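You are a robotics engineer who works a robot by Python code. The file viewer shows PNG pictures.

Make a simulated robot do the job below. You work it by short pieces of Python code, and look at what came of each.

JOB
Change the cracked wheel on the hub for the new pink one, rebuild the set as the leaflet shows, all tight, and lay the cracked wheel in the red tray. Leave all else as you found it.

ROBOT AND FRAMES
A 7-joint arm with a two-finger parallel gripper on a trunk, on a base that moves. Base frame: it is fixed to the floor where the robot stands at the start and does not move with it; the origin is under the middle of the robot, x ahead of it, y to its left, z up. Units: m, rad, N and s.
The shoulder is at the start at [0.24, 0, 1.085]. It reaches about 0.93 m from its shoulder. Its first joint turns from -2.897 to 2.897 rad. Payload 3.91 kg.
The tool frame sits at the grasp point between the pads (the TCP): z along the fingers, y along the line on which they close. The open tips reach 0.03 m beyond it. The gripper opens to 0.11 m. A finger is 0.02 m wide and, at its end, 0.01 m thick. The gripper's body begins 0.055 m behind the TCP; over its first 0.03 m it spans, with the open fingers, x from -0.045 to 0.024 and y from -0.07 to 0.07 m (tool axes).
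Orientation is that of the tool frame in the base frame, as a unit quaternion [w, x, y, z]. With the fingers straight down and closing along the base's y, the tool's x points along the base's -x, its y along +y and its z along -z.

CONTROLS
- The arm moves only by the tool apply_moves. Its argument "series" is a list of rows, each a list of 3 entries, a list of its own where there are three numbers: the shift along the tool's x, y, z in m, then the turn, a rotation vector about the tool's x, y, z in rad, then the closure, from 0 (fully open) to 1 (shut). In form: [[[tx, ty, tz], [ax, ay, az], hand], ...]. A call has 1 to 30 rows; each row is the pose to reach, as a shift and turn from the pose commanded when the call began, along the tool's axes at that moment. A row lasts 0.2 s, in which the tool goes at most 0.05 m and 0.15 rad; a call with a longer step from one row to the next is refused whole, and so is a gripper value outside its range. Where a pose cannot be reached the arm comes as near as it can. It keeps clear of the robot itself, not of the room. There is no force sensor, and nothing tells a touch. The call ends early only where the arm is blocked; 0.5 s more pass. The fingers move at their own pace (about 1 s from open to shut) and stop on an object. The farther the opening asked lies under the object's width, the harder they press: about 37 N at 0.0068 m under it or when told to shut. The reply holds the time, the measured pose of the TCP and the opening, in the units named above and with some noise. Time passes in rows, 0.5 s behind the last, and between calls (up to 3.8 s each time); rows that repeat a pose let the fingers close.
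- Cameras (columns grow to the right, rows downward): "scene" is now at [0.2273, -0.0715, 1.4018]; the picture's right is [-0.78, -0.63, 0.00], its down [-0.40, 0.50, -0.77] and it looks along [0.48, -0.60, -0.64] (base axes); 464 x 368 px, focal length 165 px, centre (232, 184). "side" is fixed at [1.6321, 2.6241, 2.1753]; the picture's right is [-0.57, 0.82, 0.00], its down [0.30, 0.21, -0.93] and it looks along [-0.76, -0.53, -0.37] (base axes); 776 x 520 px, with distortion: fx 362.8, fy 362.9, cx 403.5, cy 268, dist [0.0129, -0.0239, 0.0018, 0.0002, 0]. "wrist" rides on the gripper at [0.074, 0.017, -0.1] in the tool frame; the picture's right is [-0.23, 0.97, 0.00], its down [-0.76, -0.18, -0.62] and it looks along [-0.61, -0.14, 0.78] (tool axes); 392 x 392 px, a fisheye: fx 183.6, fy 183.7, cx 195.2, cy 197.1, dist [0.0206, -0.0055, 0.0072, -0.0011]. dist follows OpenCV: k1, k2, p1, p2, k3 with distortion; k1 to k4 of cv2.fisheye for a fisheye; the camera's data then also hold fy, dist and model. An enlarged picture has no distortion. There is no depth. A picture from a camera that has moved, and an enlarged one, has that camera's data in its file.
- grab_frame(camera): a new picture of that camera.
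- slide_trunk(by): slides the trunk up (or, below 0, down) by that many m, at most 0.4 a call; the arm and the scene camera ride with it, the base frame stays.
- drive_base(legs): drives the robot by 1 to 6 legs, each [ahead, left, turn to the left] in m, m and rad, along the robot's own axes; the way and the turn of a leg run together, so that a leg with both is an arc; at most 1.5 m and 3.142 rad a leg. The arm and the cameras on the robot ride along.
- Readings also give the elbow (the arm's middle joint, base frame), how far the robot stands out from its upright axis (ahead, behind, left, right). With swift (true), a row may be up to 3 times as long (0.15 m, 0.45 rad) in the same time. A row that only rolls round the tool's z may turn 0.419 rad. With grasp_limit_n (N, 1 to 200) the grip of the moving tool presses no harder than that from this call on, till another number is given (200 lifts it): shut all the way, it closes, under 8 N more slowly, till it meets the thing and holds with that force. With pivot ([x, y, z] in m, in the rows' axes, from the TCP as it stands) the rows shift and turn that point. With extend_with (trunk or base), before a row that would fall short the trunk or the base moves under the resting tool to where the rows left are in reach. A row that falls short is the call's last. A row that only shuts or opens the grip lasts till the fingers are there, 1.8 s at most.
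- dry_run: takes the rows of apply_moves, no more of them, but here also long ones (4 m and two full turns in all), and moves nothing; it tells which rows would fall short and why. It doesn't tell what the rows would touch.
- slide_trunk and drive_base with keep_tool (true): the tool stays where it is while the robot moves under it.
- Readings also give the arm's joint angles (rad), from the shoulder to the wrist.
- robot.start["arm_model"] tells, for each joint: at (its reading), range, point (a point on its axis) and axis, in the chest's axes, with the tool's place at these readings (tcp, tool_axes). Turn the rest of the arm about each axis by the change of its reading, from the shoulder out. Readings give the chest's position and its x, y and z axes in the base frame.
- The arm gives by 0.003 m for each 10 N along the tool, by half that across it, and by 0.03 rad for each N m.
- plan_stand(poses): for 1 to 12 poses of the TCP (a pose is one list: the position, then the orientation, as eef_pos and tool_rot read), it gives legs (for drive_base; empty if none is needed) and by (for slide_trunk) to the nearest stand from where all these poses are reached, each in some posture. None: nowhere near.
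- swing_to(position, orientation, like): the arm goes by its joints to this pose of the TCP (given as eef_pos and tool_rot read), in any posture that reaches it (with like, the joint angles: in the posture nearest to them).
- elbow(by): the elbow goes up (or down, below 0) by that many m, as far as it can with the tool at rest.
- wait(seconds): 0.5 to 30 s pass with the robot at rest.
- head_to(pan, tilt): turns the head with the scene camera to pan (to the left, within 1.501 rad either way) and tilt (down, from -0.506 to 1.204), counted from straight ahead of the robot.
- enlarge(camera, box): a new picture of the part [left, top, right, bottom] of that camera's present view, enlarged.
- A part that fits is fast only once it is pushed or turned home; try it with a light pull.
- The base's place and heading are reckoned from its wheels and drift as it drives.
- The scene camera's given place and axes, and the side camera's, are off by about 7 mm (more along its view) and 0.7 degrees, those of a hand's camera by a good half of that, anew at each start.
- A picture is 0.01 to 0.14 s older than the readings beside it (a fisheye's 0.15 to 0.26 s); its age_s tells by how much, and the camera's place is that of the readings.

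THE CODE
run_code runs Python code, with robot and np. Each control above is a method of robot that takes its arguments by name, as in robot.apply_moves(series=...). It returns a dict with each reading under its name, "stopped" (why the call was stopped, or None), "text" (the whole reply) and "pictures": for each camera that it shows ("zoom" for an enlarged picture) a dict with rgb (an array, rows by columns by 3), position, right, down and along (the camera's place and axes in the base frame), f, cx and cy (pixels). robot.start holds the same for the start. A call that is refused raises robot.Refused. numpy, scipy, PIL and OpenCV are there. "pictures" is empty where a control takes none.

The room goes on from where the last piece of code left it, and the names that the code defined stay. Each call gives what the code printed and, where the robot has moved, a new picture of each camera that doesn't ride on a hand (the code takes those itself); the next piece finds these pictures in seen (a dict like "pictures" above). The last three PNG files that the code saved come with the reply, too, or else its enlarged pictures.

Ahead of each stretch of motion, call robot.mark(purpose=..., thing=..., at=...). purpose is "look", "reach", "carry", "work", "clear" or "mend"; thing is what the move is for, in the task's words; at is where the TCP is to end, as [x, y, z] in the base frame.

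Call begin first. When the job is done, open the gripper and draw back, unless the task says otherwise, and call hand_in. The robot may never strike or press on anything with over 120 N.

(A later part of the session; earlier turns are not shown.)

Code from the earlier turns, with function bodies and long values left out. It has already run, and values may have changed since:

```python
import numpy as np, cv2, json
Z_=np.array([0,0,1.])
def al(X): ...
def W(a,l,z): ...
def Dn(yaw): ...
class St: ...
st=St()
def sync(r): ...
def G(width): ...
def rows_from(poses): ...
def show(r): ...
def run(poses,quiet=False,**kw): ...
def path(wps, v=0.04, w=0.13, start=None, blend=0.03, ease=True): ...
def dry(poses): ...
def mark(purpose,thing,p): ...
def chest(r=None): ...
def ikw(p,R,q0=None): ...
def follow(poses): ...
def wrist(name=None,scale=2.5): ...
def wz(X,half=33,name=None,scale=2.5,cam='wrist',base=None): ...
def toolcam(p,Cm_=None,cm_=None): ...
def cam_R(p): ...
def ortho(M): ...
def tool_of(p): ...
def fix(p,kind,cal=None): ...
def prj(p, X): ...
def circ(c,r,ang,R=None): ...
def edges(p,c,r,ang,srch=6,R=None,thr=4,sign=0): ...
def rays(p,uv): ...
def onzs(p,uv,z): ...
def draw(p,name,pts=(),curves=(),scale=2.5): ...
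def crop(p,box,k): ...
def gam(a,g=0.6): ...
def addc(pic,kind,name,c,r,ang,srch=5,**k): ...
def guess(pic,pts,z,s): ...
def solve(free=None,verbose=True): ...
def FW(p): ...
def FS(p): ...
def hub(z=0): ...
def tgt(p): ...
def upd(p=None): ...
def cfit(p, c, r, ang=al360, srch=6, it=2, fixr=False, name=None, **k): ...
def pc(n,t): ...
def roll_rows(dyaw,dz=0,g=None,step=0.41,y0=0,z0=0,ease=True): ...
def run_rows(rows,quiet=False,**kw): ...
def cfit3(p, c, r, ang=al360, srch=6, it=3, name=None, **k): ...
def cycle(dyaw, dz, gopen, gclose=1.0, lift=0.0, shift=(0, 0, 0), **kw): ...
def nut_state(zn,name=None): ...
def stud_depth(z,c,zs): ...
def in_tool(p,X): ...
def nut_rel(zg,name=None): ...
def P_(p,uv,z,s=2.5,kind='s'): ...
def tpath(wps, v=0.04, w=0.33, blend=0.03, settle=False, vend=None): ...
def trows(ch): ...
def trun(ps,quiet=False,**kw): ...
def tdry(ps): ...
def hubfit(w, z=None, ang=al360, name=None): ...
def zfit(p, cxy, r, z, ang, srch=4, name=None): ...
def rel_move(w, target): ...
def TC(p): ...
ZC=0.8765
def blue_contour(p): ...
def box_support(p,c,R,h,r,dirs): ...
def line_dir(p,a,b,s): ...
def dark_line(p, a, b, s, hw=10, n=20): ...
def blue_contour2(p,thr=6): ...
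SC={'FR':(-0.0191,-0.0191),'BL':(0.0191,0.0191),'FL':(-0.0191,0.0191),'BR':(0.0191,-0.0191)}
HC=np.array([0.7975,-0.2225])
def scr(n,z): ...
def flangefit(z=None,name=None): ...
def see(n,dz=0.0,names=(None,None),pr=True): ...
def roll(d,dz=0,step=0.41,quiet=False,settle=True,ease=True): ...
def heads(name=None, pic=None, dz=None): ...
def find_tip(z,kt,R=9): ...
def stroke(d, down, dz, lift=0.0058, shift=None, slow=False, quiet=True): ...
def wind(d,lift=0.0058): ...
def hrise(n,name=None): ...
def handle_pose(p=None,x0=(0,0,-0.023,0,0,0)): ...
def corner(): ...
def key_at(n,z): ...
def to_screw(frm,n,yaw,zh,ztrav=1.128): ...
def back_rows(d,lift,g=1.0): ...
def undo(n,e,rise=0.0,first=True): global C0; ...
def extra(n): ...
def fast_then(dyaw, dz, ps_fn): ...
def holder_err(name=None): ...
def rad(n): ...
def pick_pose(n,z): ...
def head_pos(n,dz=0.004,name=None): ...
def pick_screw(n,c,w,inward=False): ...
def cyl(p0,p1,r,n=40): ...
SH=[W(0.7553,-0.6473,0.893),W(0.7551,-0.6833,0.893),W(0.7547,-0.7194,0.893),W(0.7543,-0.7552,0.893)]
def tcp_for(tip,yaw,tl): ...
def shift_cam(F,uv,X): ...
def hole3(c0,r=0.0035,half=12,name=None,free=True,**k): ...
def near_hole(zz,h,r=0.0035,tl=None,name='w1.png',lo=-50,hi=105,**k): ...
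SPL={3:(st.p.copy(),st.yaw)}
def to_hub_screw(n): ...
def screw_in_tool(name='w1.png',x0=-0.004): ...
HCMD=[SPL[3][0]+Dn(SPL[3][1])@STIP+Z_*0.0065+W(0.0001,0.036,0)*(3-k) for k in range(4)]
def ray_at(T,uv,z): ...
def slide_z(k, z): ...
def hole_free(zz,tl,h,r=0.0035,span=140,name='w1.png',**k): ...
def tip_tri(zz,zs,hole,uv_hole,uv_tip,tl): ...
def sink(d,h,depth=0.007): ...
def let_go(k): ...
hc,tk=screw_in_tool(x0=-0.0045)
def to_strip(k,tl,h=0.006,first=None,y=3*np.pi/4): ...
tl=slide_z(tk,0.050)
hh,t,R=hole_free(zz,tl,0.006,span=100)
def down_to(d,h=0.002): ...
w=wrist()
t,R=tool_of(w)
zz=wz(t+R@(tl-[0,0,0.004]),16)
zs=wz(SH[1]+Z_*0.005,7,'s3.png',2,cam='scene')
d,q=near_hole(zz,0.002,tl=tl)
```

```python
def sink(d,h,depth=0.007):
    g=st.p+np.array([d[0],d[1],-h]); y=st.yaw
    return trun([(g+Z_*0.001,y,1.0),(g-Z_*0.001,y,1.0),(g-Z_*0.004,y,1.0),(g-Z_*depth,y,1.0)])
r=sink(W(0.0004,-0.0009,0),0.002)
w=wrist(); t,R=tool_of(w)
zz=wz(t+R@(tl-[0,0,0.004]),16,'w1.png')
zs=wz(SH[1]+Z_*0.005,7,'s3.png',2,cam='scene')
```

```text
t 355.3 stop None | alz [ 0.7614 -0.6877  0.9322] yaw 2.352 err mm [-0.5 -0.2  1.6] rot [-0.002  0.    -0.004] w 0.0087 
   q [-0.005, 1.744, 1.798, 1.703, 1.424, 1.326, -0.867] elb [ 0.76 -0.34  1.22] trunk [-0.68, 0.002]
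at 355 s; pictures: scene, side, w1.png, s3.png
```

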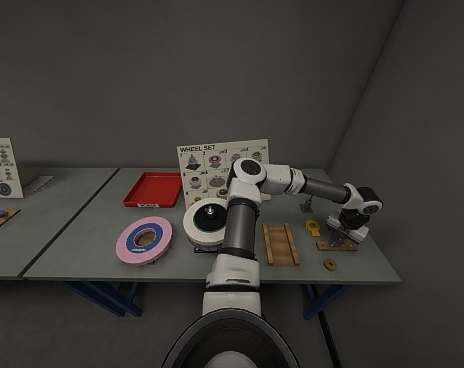

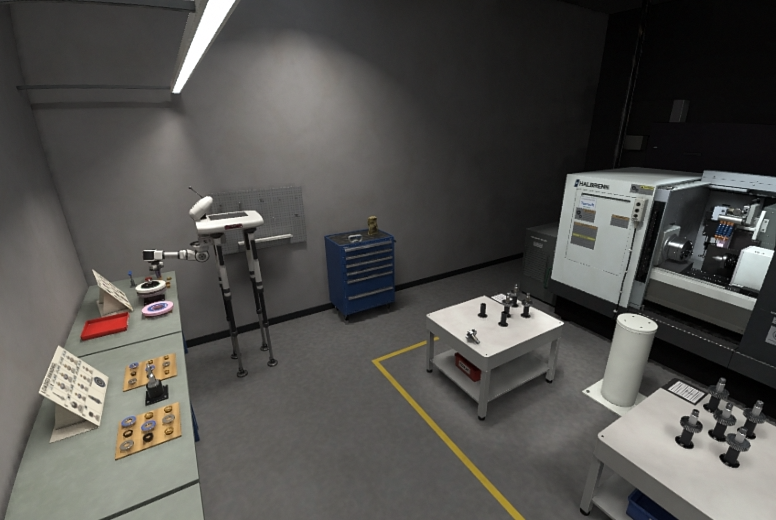

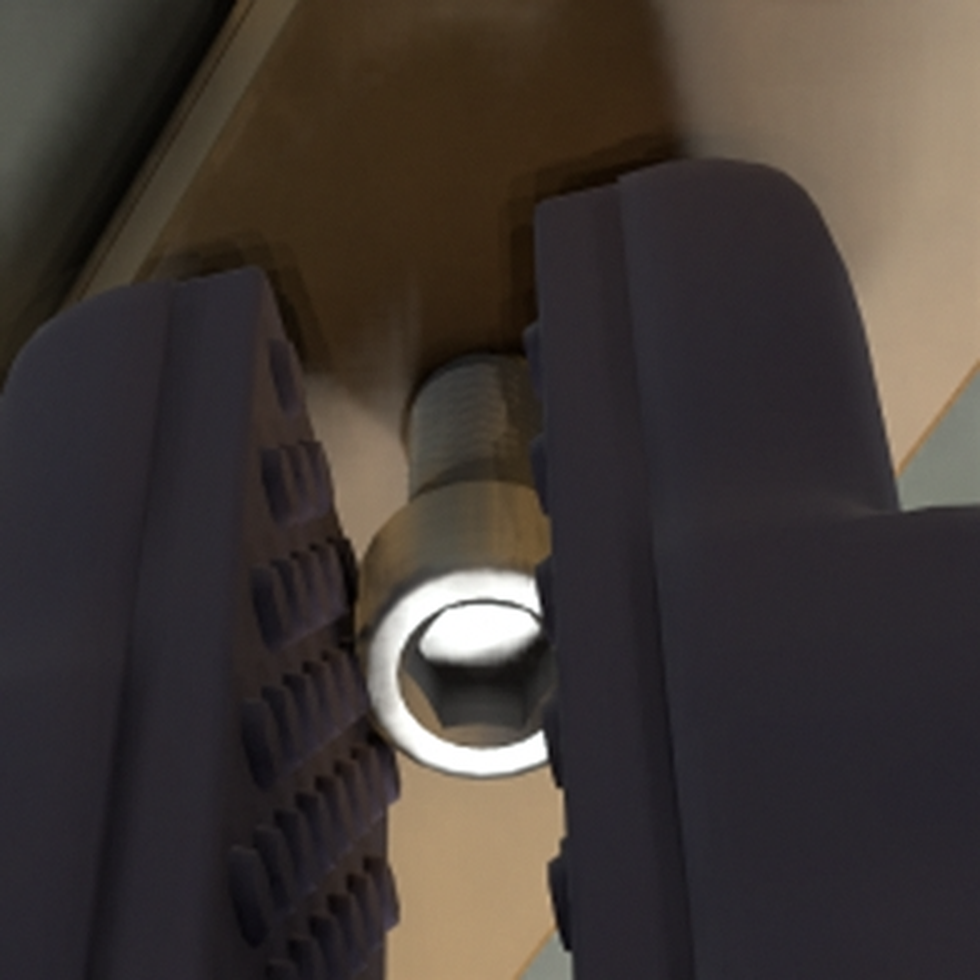

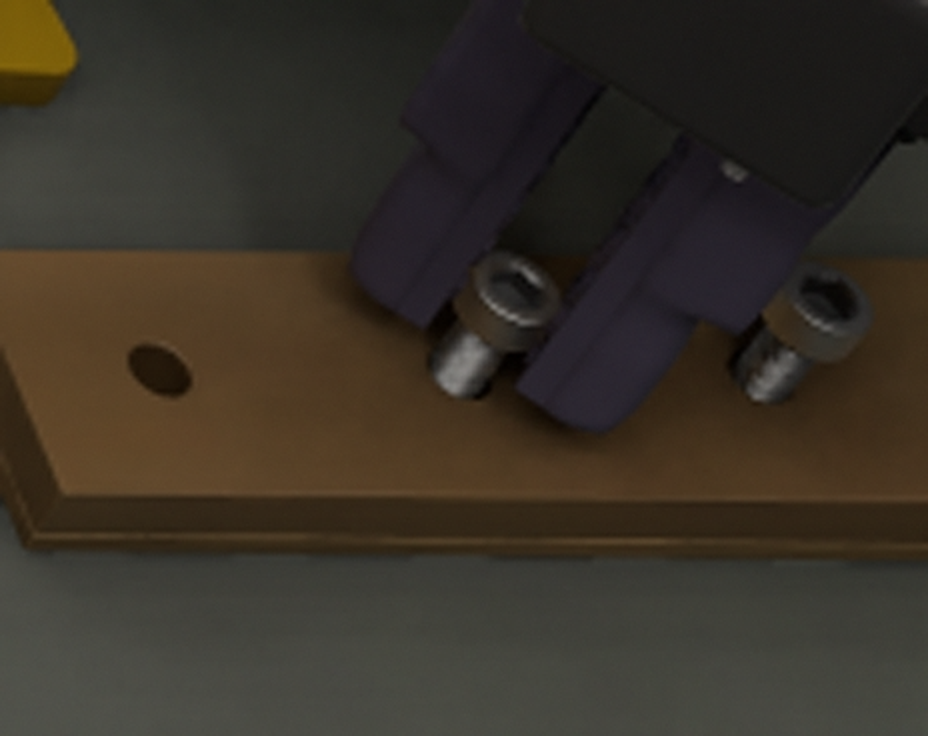

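```python
HCMD[1]=st.p+st.R@tl+Z_*0.007; print(al(HCMD[1]))
let_go(1)
r=to_hub_screw('BL')
c,w,hbp=head_pos('BL',name='w1.png')
zs=wz(W(0.754,-0.70,0.893),22,'s1.png',2,cam='scene')
```

```text
[ 0.7584 -0.6835  0.8876]
t 360.3 stop None | alz [ 0.82   -0.2017  1.0757] yaw 0.789 err mm [ 0.5 -1.1  0.7] rot [0.    0.    0.004] w 0.0217 
   q [-1.264, 1.737, 1.367, 2.011, 1.332, 1.682, 1.58] elb [0.54 0.02 1.23] trunk [-0.68, 0.002]
BL head [ 0.8181 -0.2032  1.0277] vs model [-0.02 -0.25  0.  ] (1.7292525461494544e-05, 55) in tool [0.0031 0.0005 0.0489]
at 360 s; pictures: scene, side, w1.png, s1.png
```

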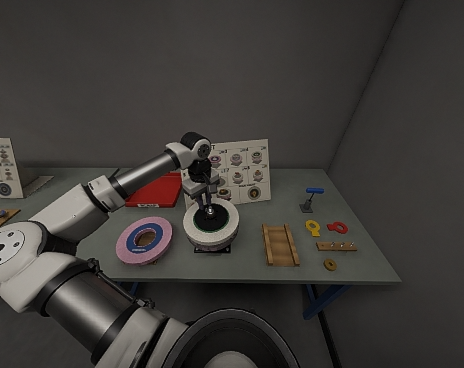

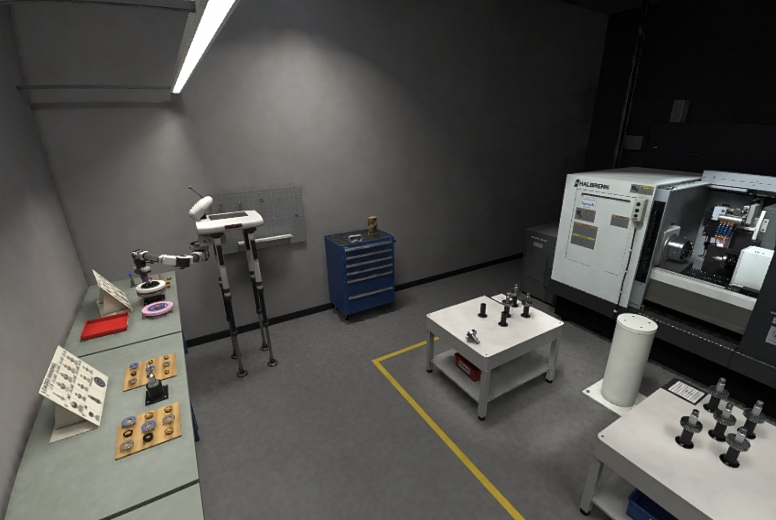

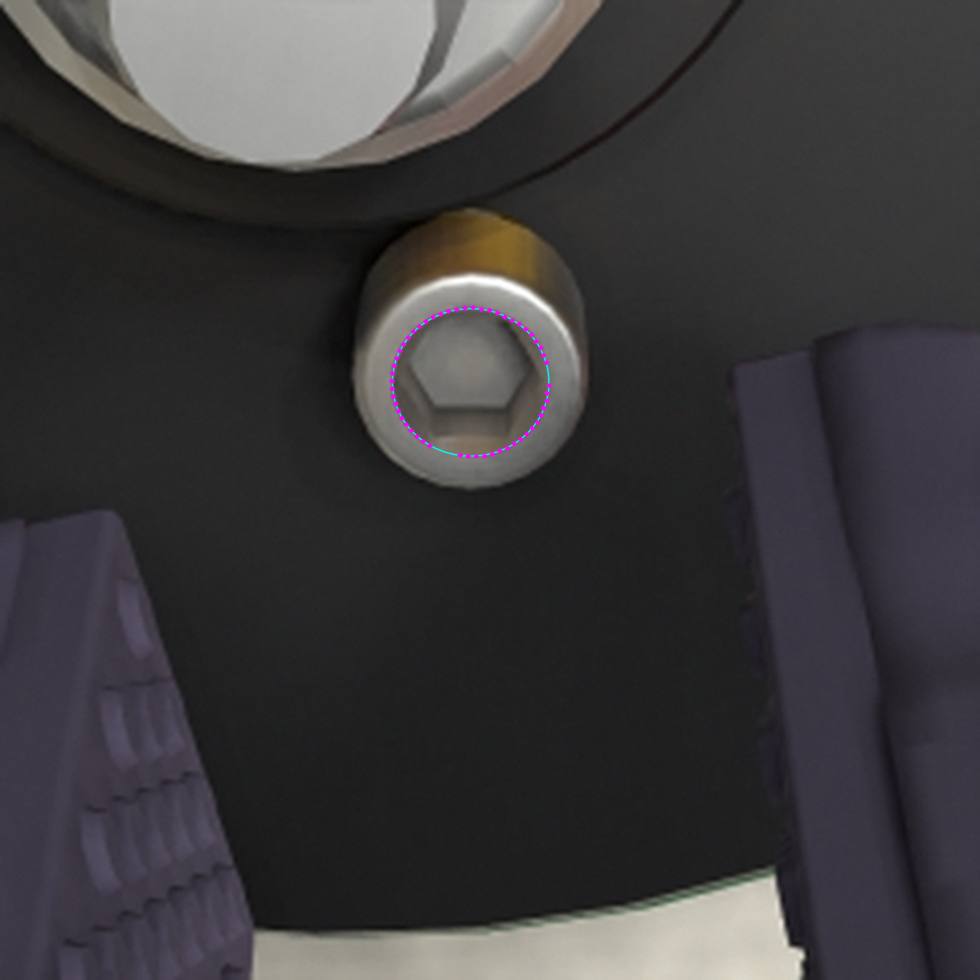

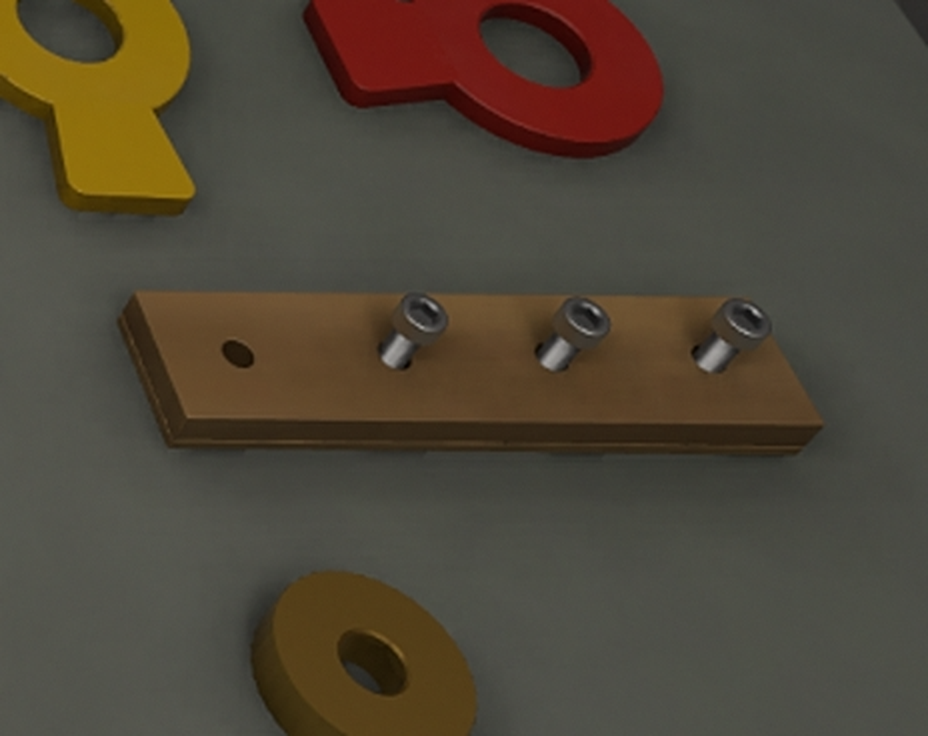

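```python
g=pick_screw('BL',c,w,inward=True); y=st.yaw; z0=st.last['eef_pos'][2]
mark('carry','socket screw',SH[0]+Z_*0.044)
r=trun([(g+Z_*0.003,y,1.0),(g+Z_*0.007,y,1.0)]); rise=r['eef_pos'][2]-z0; print('rise',rise)
if rise>0.0045:
    r=trun(tpath([(g+Z_*0.018,y,1.0,0.008),(g+Z_*0.034,y,1.0,0.012)],blend=0,settle=True))
hc,tk=screw_in_tool(x0=0.003)
```

```text
t 362.3 stop None | alz [ 0.8193 -0.2004  1.0524] yaw 0.781 err mm [-0.4 -0.9  0.8] rot [-0.003  0.001 -0.004] w 0.0088 
   q [-1.267, 1.707, 1.41, 2.026, 1.375, 1.653, 1.585] elb [0.54 0.02 1.22] trunk [-0.68, 0.002]
t 363.1 stop None | alz [ 0.82   -0.2011  1.0583] yaw 0.781 err mm [ 0.3 -1.6 -0.3] rot [-0.003  0.001 -0.004] w 0.0088 
   q [-1.267, 1.716, 1.398, 2.021, 1.363, 1.662, 1.587] elb [0.54 0.02 1.23] trunk [-0.68, 0.002]
rise 0.005900000000000016
t 364.3 stop None | alz [ 0.8196 -0.2009  1.0869] yaw 0.781 err mm [-0.1 -1.3  1.3] rot [-0.003  0.001 -0.004] w 0.0088 
   q [-1.265, 1.749, 1.347, 2.0, 1.314, 1.696, 1.592] elb [0.54 0.02 1.24] trunk [-0.68, 0.002]
head [ 3.4  -0.31 25.5 ] 17 7.674585065927265e-05 tip [ 3.25 -0.44 51.5 ] 30 1.842835885600873e-05
at 364 s; pictures: scene, side, w1.png
```

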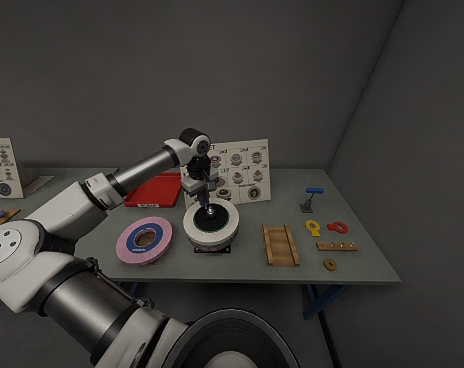

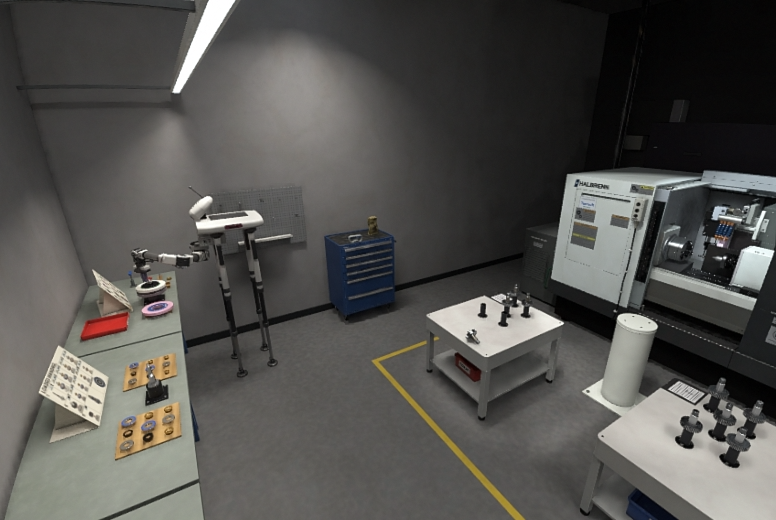

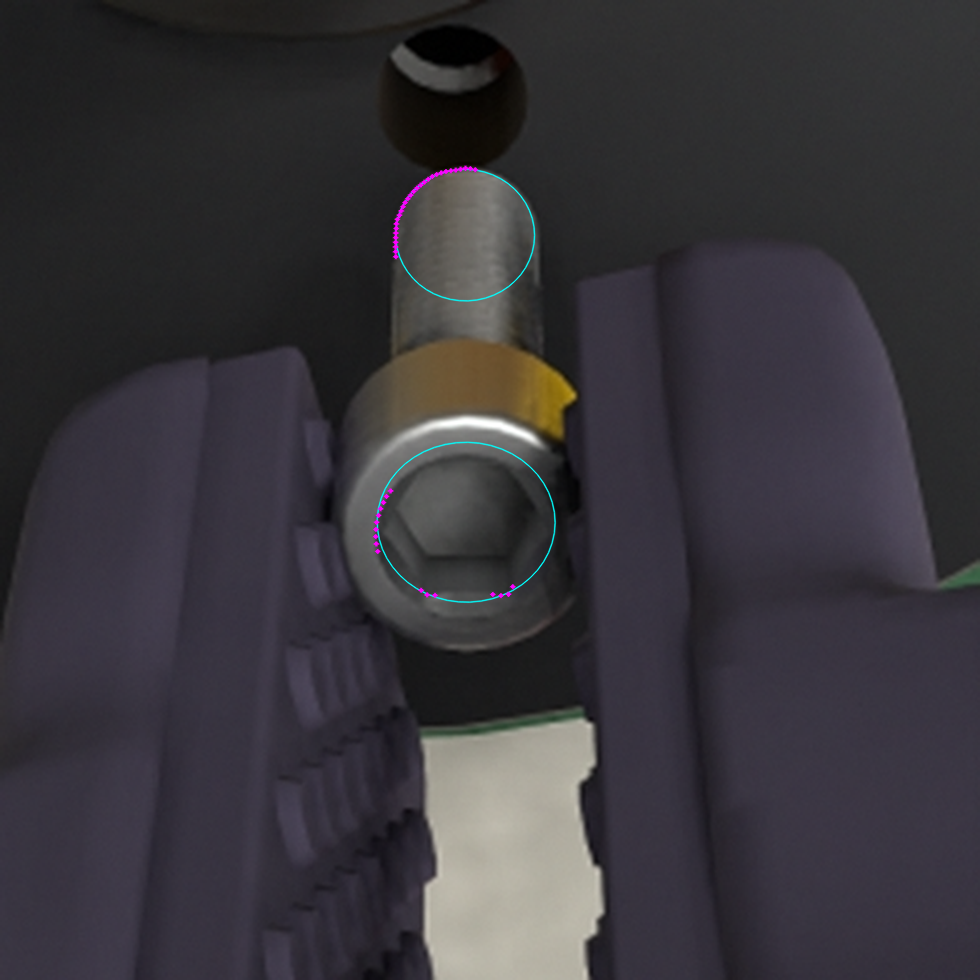

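```python
HCMD[0]=HCMD[1]+W(0.0003,0.0355,0.0005)
tl=slide_z(tk,0.0505); print(tl)
y0=st.yaw
r=to_strip(0,tl,h=0.004,first=[(W(0.826,-0.203,1.128),y0,1.0,0.03),(W(0.82,-0.27,1.13),y0+0.15,1.0)])
w=wrist(); t,R=tool_of(w)
zz=wz(t+R@(tl-[0,0,0.004]),16)
zs=wz(SH[0]+Z_*0.005,7,'s3.png',2,cam='scene')
d,q=near_hole(zz,0.005,tl=tl,lo=-80); print(al(d)*1000,R.T@d*1000,q)
```

```text
[ 0.0037 -0.0003  0.0505]
t 368.8 stop None | alz [ 0.7567 -0.6468  0.9437] yaw 2.357 err mm [ 0.9 -1.1  1.1] rot [-0.003 -0.006  0.001] w 0.0088 
   q [-0.12, 1.782, 1.784, 1.841, 1.424, 1.311, -0.89] elb [ 0.75 -0.3   1.24] trunk [-0.68, 0.002]
[-0.93    0.8772 -5.    ] [-1.309   0.0439  4.9919] (7.17815101300423e-05, 37)
at 369 s; pictures: scene, side, s3.png, w1.png
```

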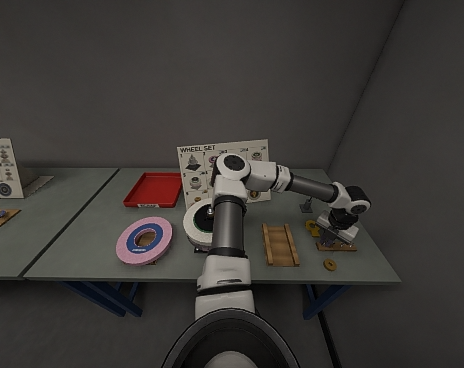

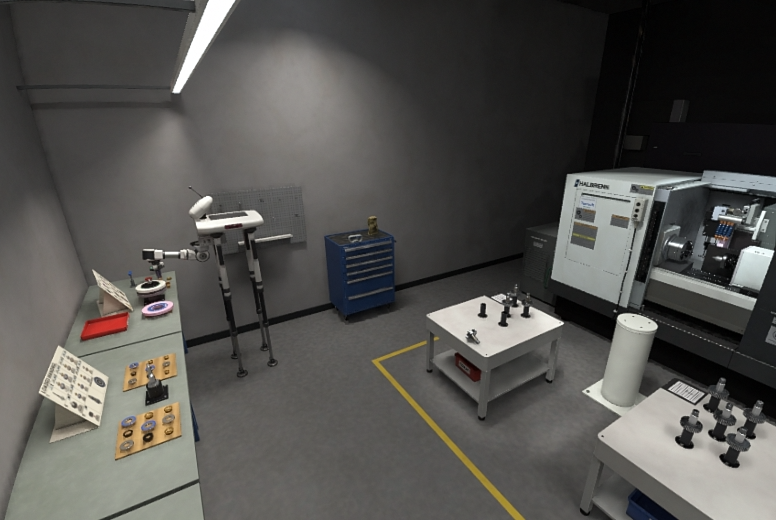

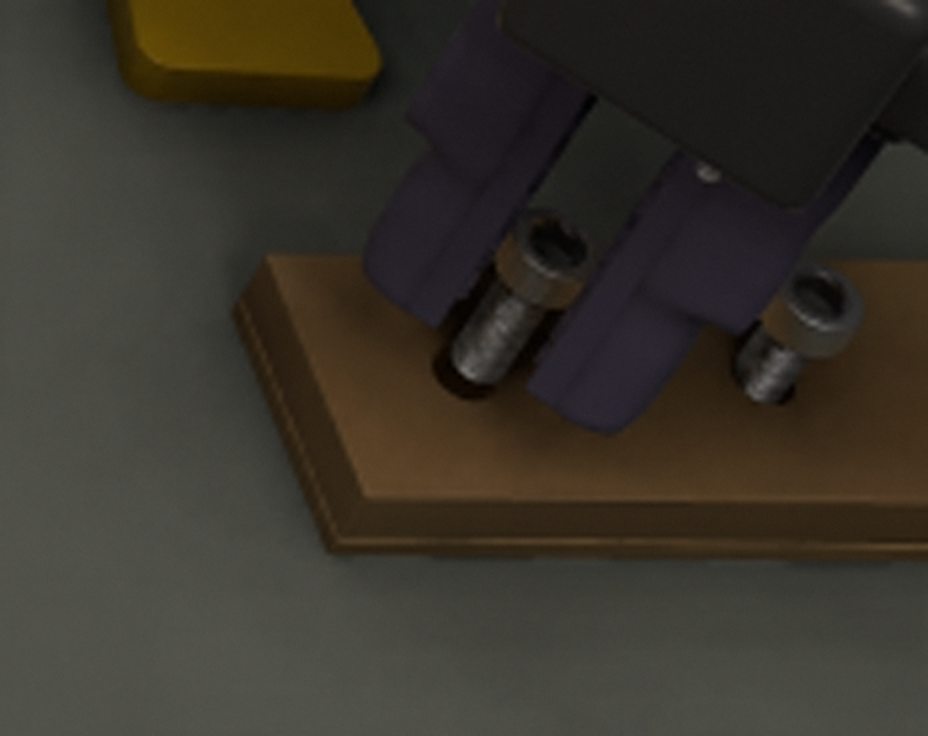

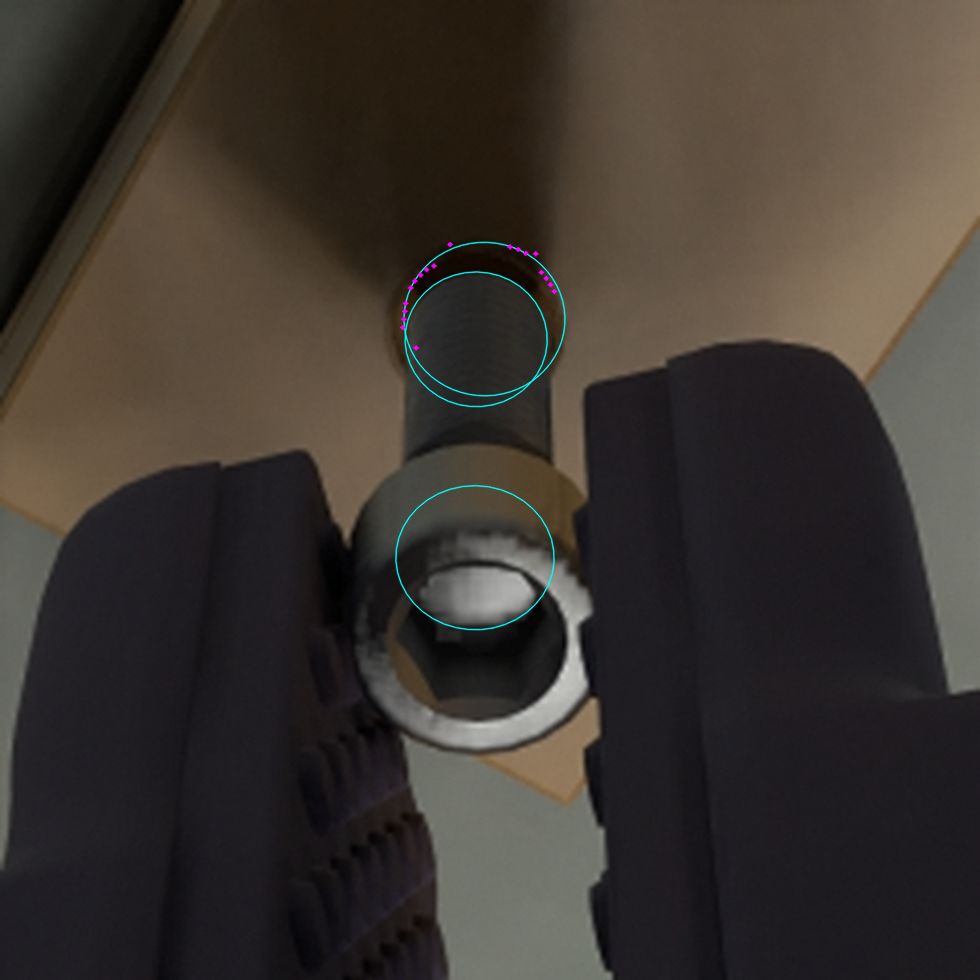

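```python
r=sink(W(-0.0001,0.0004,0),0.0027)
w=wrist(); t,R=tool_of(w)
zz=wz(t+R@(tl-[0,0,0.004]),16,'w1.png')
zs=wz(SH[0]+Z_*0.005,7,'s3.png',2,cam='scene')
```

```text
t 370.0 stop None | alz [ 0.7557 -0.6461  0.9351] yaw 2.357 err mm [-0.1 -0.8  2.2] rot [-0.003 -0.004  0.001] w 0.0088 
   q [-0.119, 1.77, 1.796, 1.841, 1.438, 1.3, -0.892] elb [ 0.76 -0.29  1.23] trunk [-0.68, 0.002]
at 370 s; pictures: scene, side, w1.png, s3.png
```

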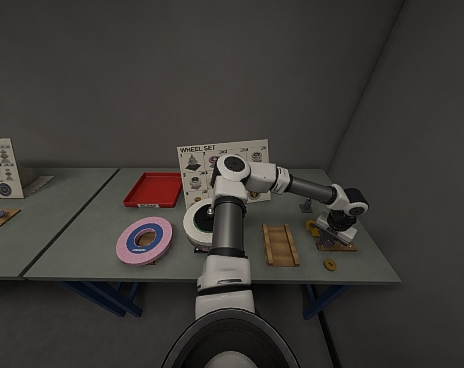

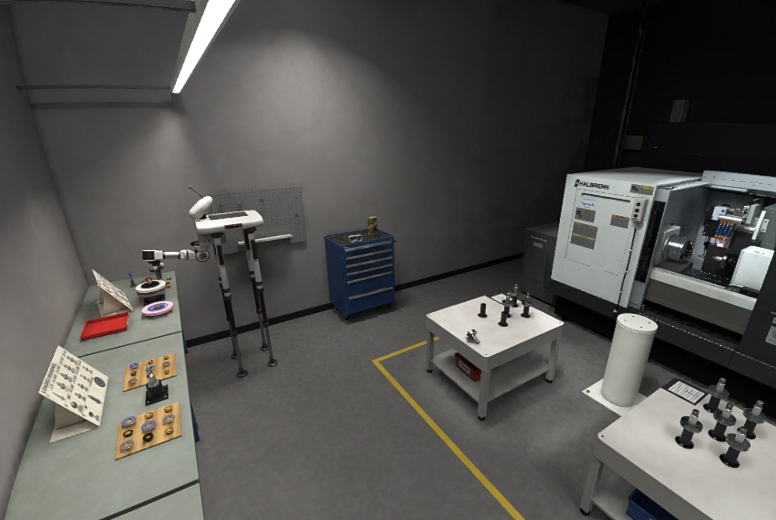

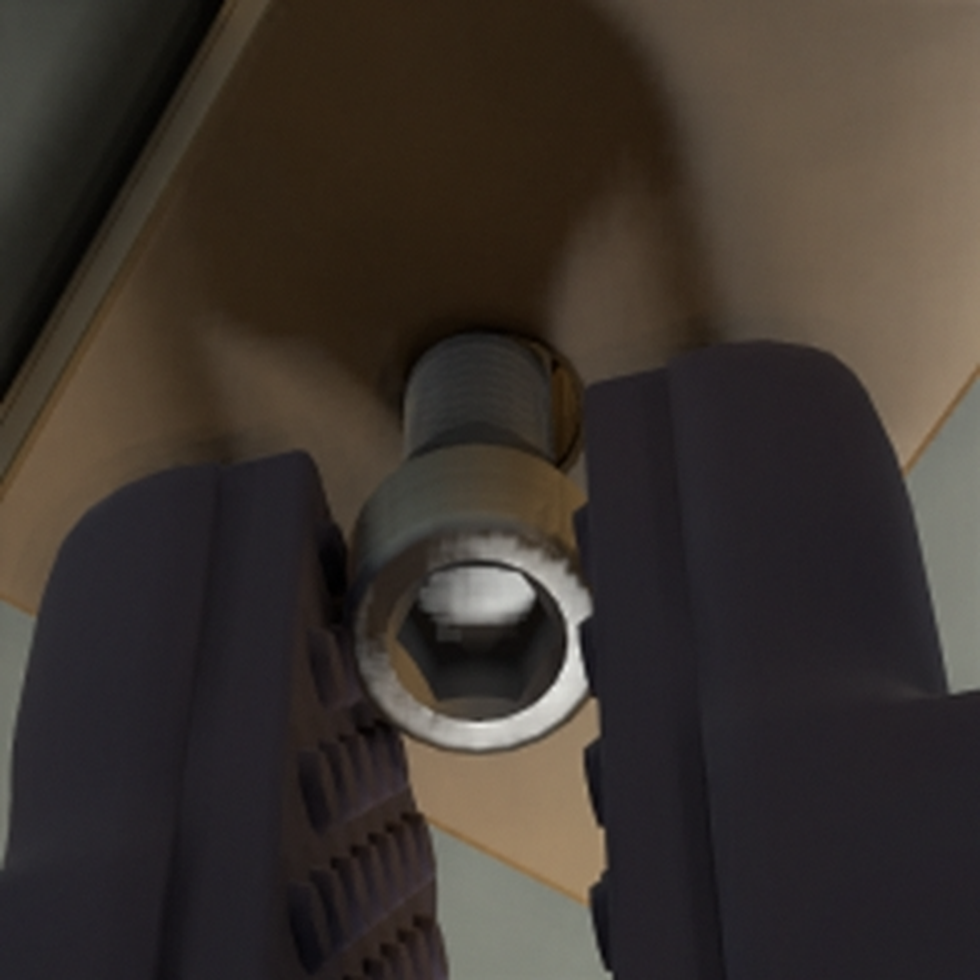

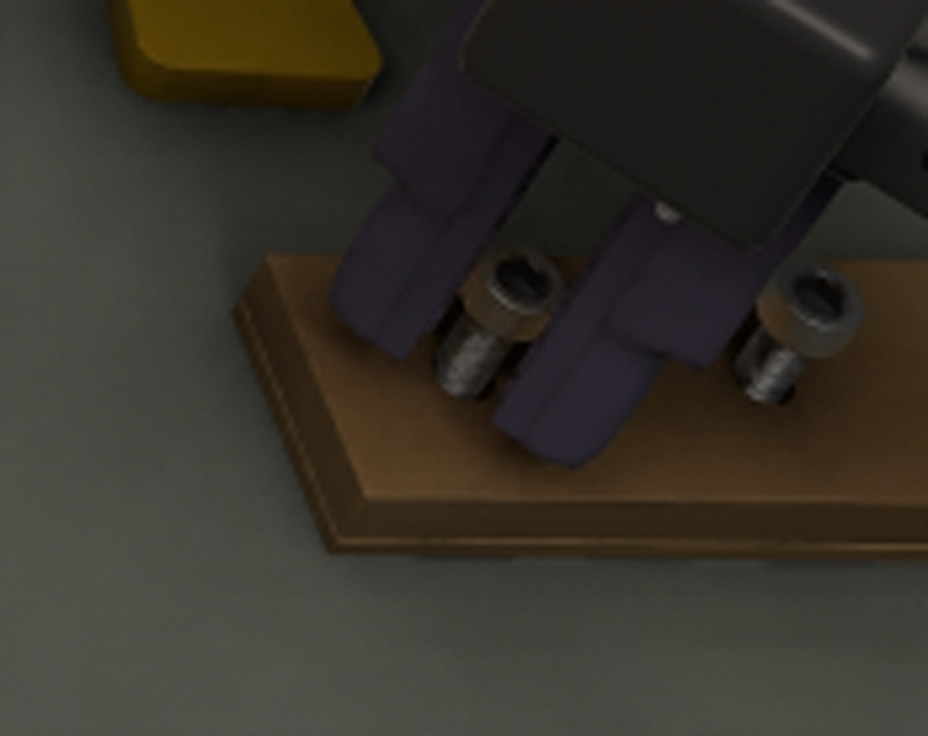

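```python
HCMD[0]=st.p+st.R@tl+Z_*0.007; print(al(HCMD[0]))
let_go(0)
y=np.pi/2; p0=st.p.copy(); g=G(0.058); hv=W(*HC,1.078)
mark('reach','black flange',W(*HC,1.0513))
ps=tpath([(p0+Z_*0.03,st.yaw,G(0.022),0.025),(W(0.775,-0.45,1.09),(st.yaw+2*y)/3,g),(W(HC[0],HC[1]-0.06,1.115),y,g),(W(*HC,1.11),y,g,0.03),(hv,y,g,0.02)],blend=0.02,settle=True)
r=trun(ps)
w=wrist('w0.png'); hb=hubfit(w); print(al(hb[0]),hb[1:],in_tool(w,hb[0]))
s=robot.grab_frame(camera='scene')['pictures']['scene']
zs=wz(W(0.754,-0.70,0.893),22,'s1.png',2,cam='scene')
zl=wz(W(0.80,0.15,0.89),62,'s2.png',2,cam='scene')
```

```text
[ 0.7586 -0.6476  0.8894]
t 374.7 stop None | alz [ 0.7961 -0.223   1.0802] yaw 1.566 err mm [-1.4 -0.5  2.2] rot [-0.002 -0.003 -0.005] w 0.0578 
   q [-1.278, 1.763, 1.346, 2.096, 1.293, 1.66, 0.728] elb [0.54 0.02 1.24] trunk [-0.68, 0.002]
[ 0.799  -0.2219  1.008 ] (0.1, 7.807668263243306e-05, 51) [-0.0016  0.0005  0.073 ]
at 375 s; pictures: scene, side, w0.png, s1.png, s2.png
```

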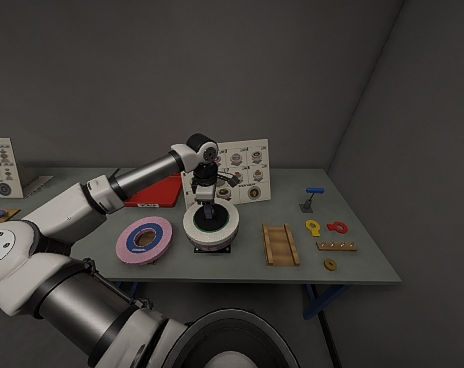

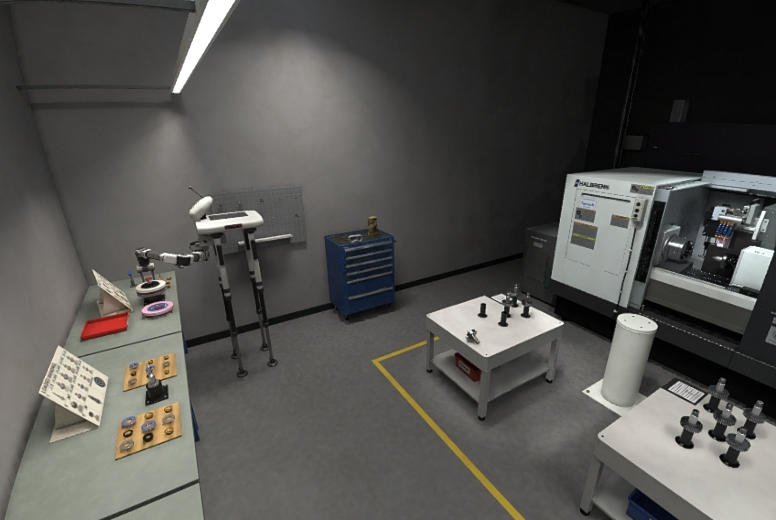

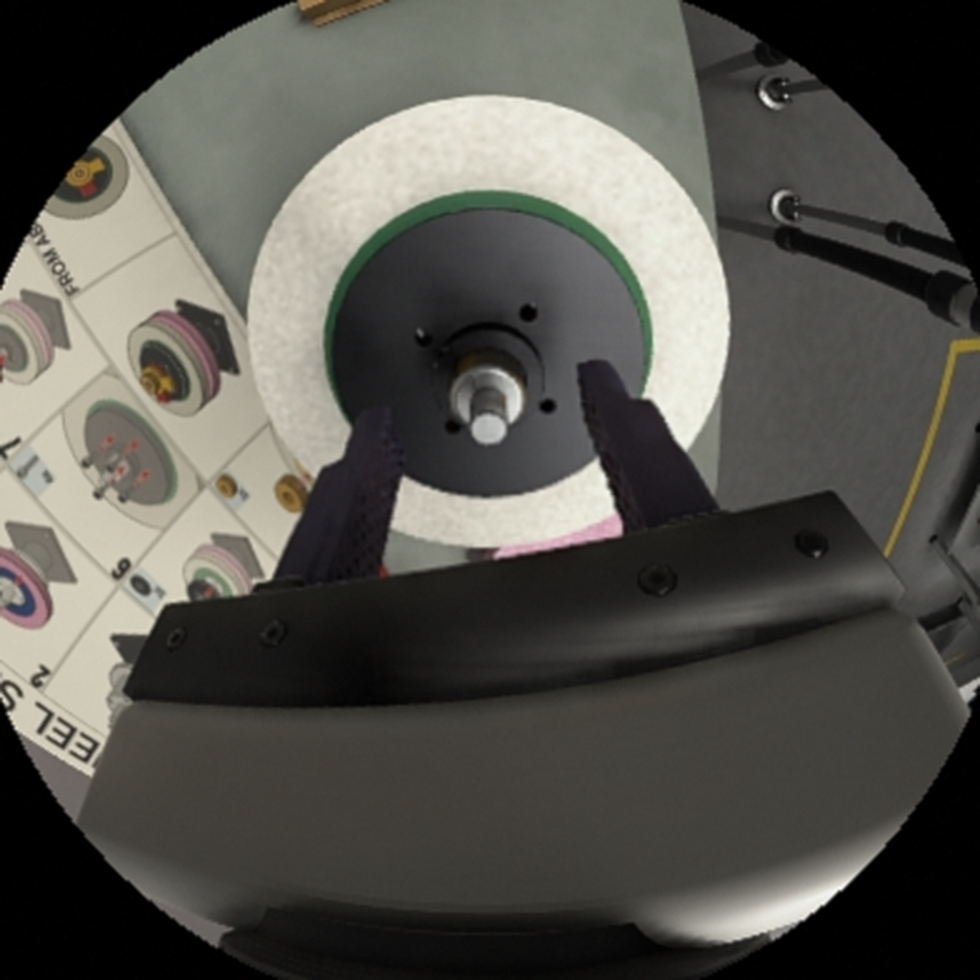

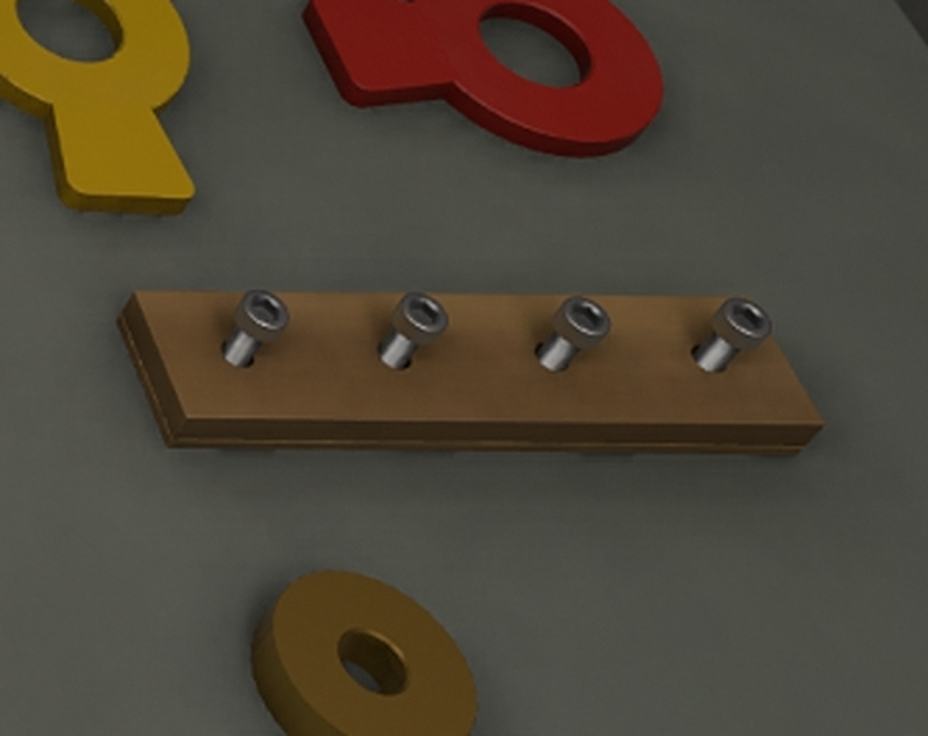

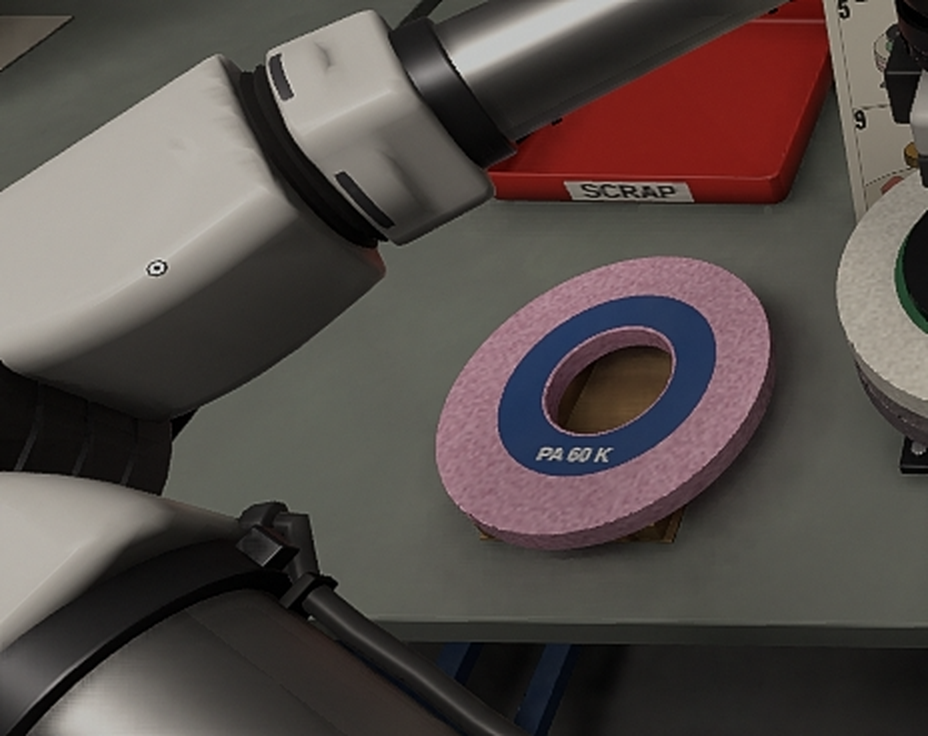

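```python
def holes4(cen,zt,names=('FR','BR','FL','BL'),ang0=0.0,r=0.0035,thr=1.5,half=30,name='w1.png'):
    z=wz(W(*al(cen)[:2],zt),half); F=FW(z); out={}; cur=[]; pts=[]
    for n in names:
        v=np.array(SC[n]); c_,s_=np.cos(ang0),np.sin(ang0); v=np.array([c_*v[0]-s_*v[1],s_*v[0]+c_*v[1]])
        c0=W(*(al(cen)[:2]+v),zt)
        try:
            a=cfit(F,c0,r,ang=np.arange(0,360,8),srch=7,it=3,fixr=True,sign=1,thr=thr)
        except Exception as e: continue
        d=al(a[0]-cen); out[n]=a[0]; cur.append(circ(a[0],r,np.linspace(0,6.29,40)))
        print(n,np.round(d[:2]*1000,2),'r',round(np.hypot(*d[:2])*1000,2),'ang',round(np.degrees(np.arctan2(d[1],d[0])),1),a[2:])
    F2=dict(F); F2['rgb']=(255*(F['rgb']/255.)**0.5).astype(np.uint8)
    draw(F2,name,curves=cur); return out
H4=holes4(hb[0],hb[0][2]+0.0098)
FP=W(0.87,0.225,ZC+0.0098+0.0335)
y=st.yaw
ps=tpath([(W(*HC,1.13),y,1),(W(0.82,0.0,1.12),y,1),(FP+Z_*0.06,y,1),(FP,y,1)])
tdry(ps)
```

```text
FR [-19.04 -19.48] r 27.24 ang -134.3 (1.9218297540467624e-05, 25)
BR [ 19.41 -19.26] r 27.34 ang -44.8 (3.236196124876793e-05, 32)
FL [-19.25  19.12] r 27.13 ang 135.2 (3.9650264142982675e-05, 45)
BL [19.22 19.35] r 27.27 ang 45.2 (3.160374040411373e-05, 40)
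every row is in reach
at 375 s; pictures: scene, side, w1.png
```

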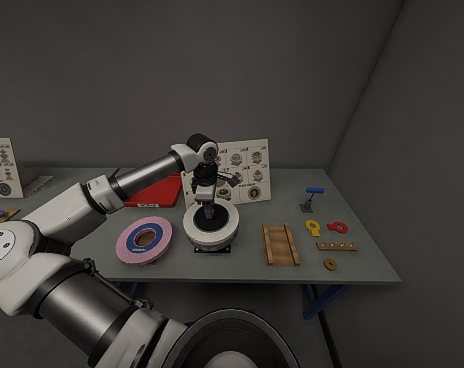

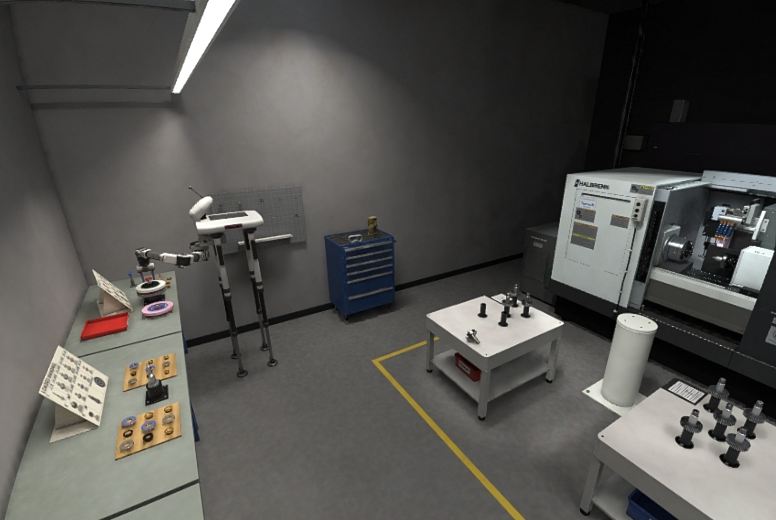

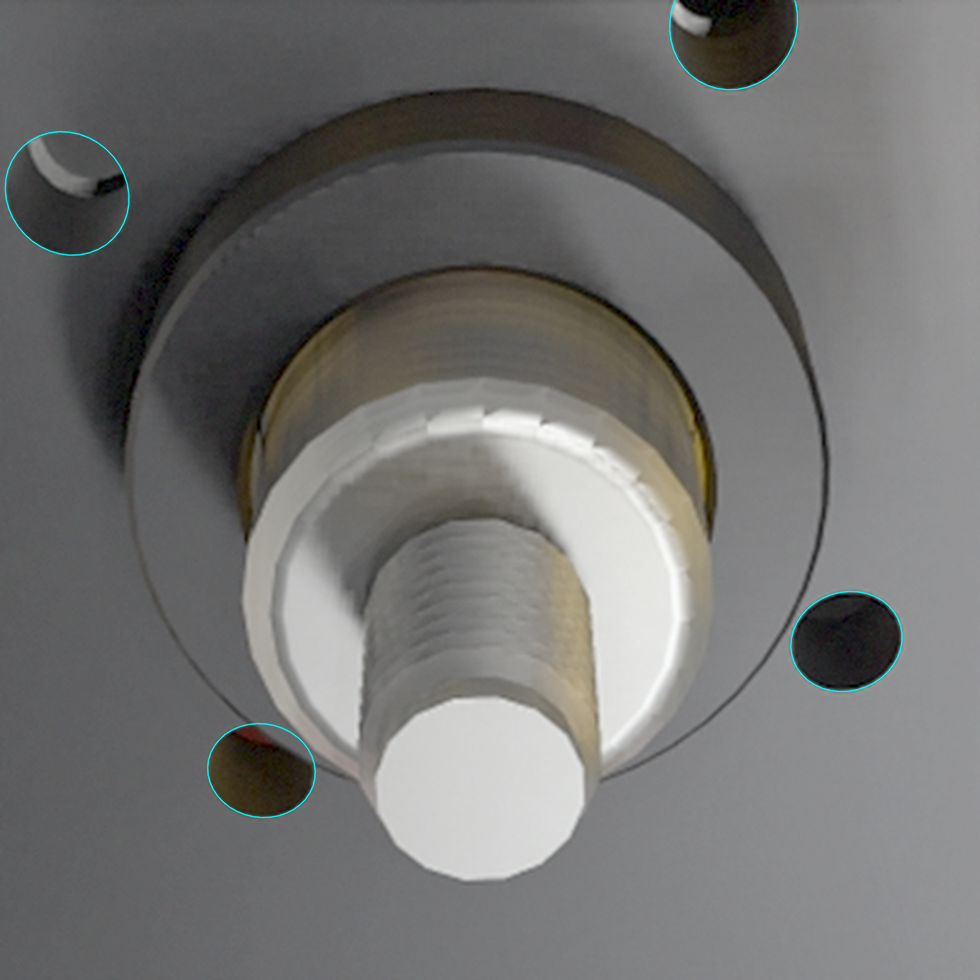

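```python
t,R=tool_of(w); want=np.array([0,-0.0003,0.0098+0.034]); g=st.p+(hb[0]-(t+R@want)); y=st.yaw; print(al(g))
r=trun(tpath([(g+Z_*0.01,y,G(0.052),0.014),(g,y,G(0.05),0.007)],blend=0)+[(g,y,1.0)],grasp_limit_n=200)
w=wrist('w0.png'); hb=hubfit(w); print(al(hb[0]),hb[1:],in_tool(w,hb[0]))
FG=(g.copy(),y)
zs=wz(hub(1.03),14,'s2.png',2,cam='scene')
```

```text
[ 0.7968 -0.221   1.0488]
t 376.9 stop None | alz [ 0.7981 -0.2198  1.0498] yaw 1.567 err mm [1.3 1.1 1. ] rot [-0.001 -0.002 -0.004] w 0.0395 
   q [-1.283, 1.73, 1.405, 2.119, 1.351, 1.625, 0.723] elb [0.54 0.03 1.23] trunk [-0.68, 0.002]
[ 0.7982 -0.2221  1.0106] (0.1, 6.365504893948715e-05, 51) [ 0.0003 -0.      0.0422]
at 377 s; pictures: scene, side, w0.png, s2.png
```

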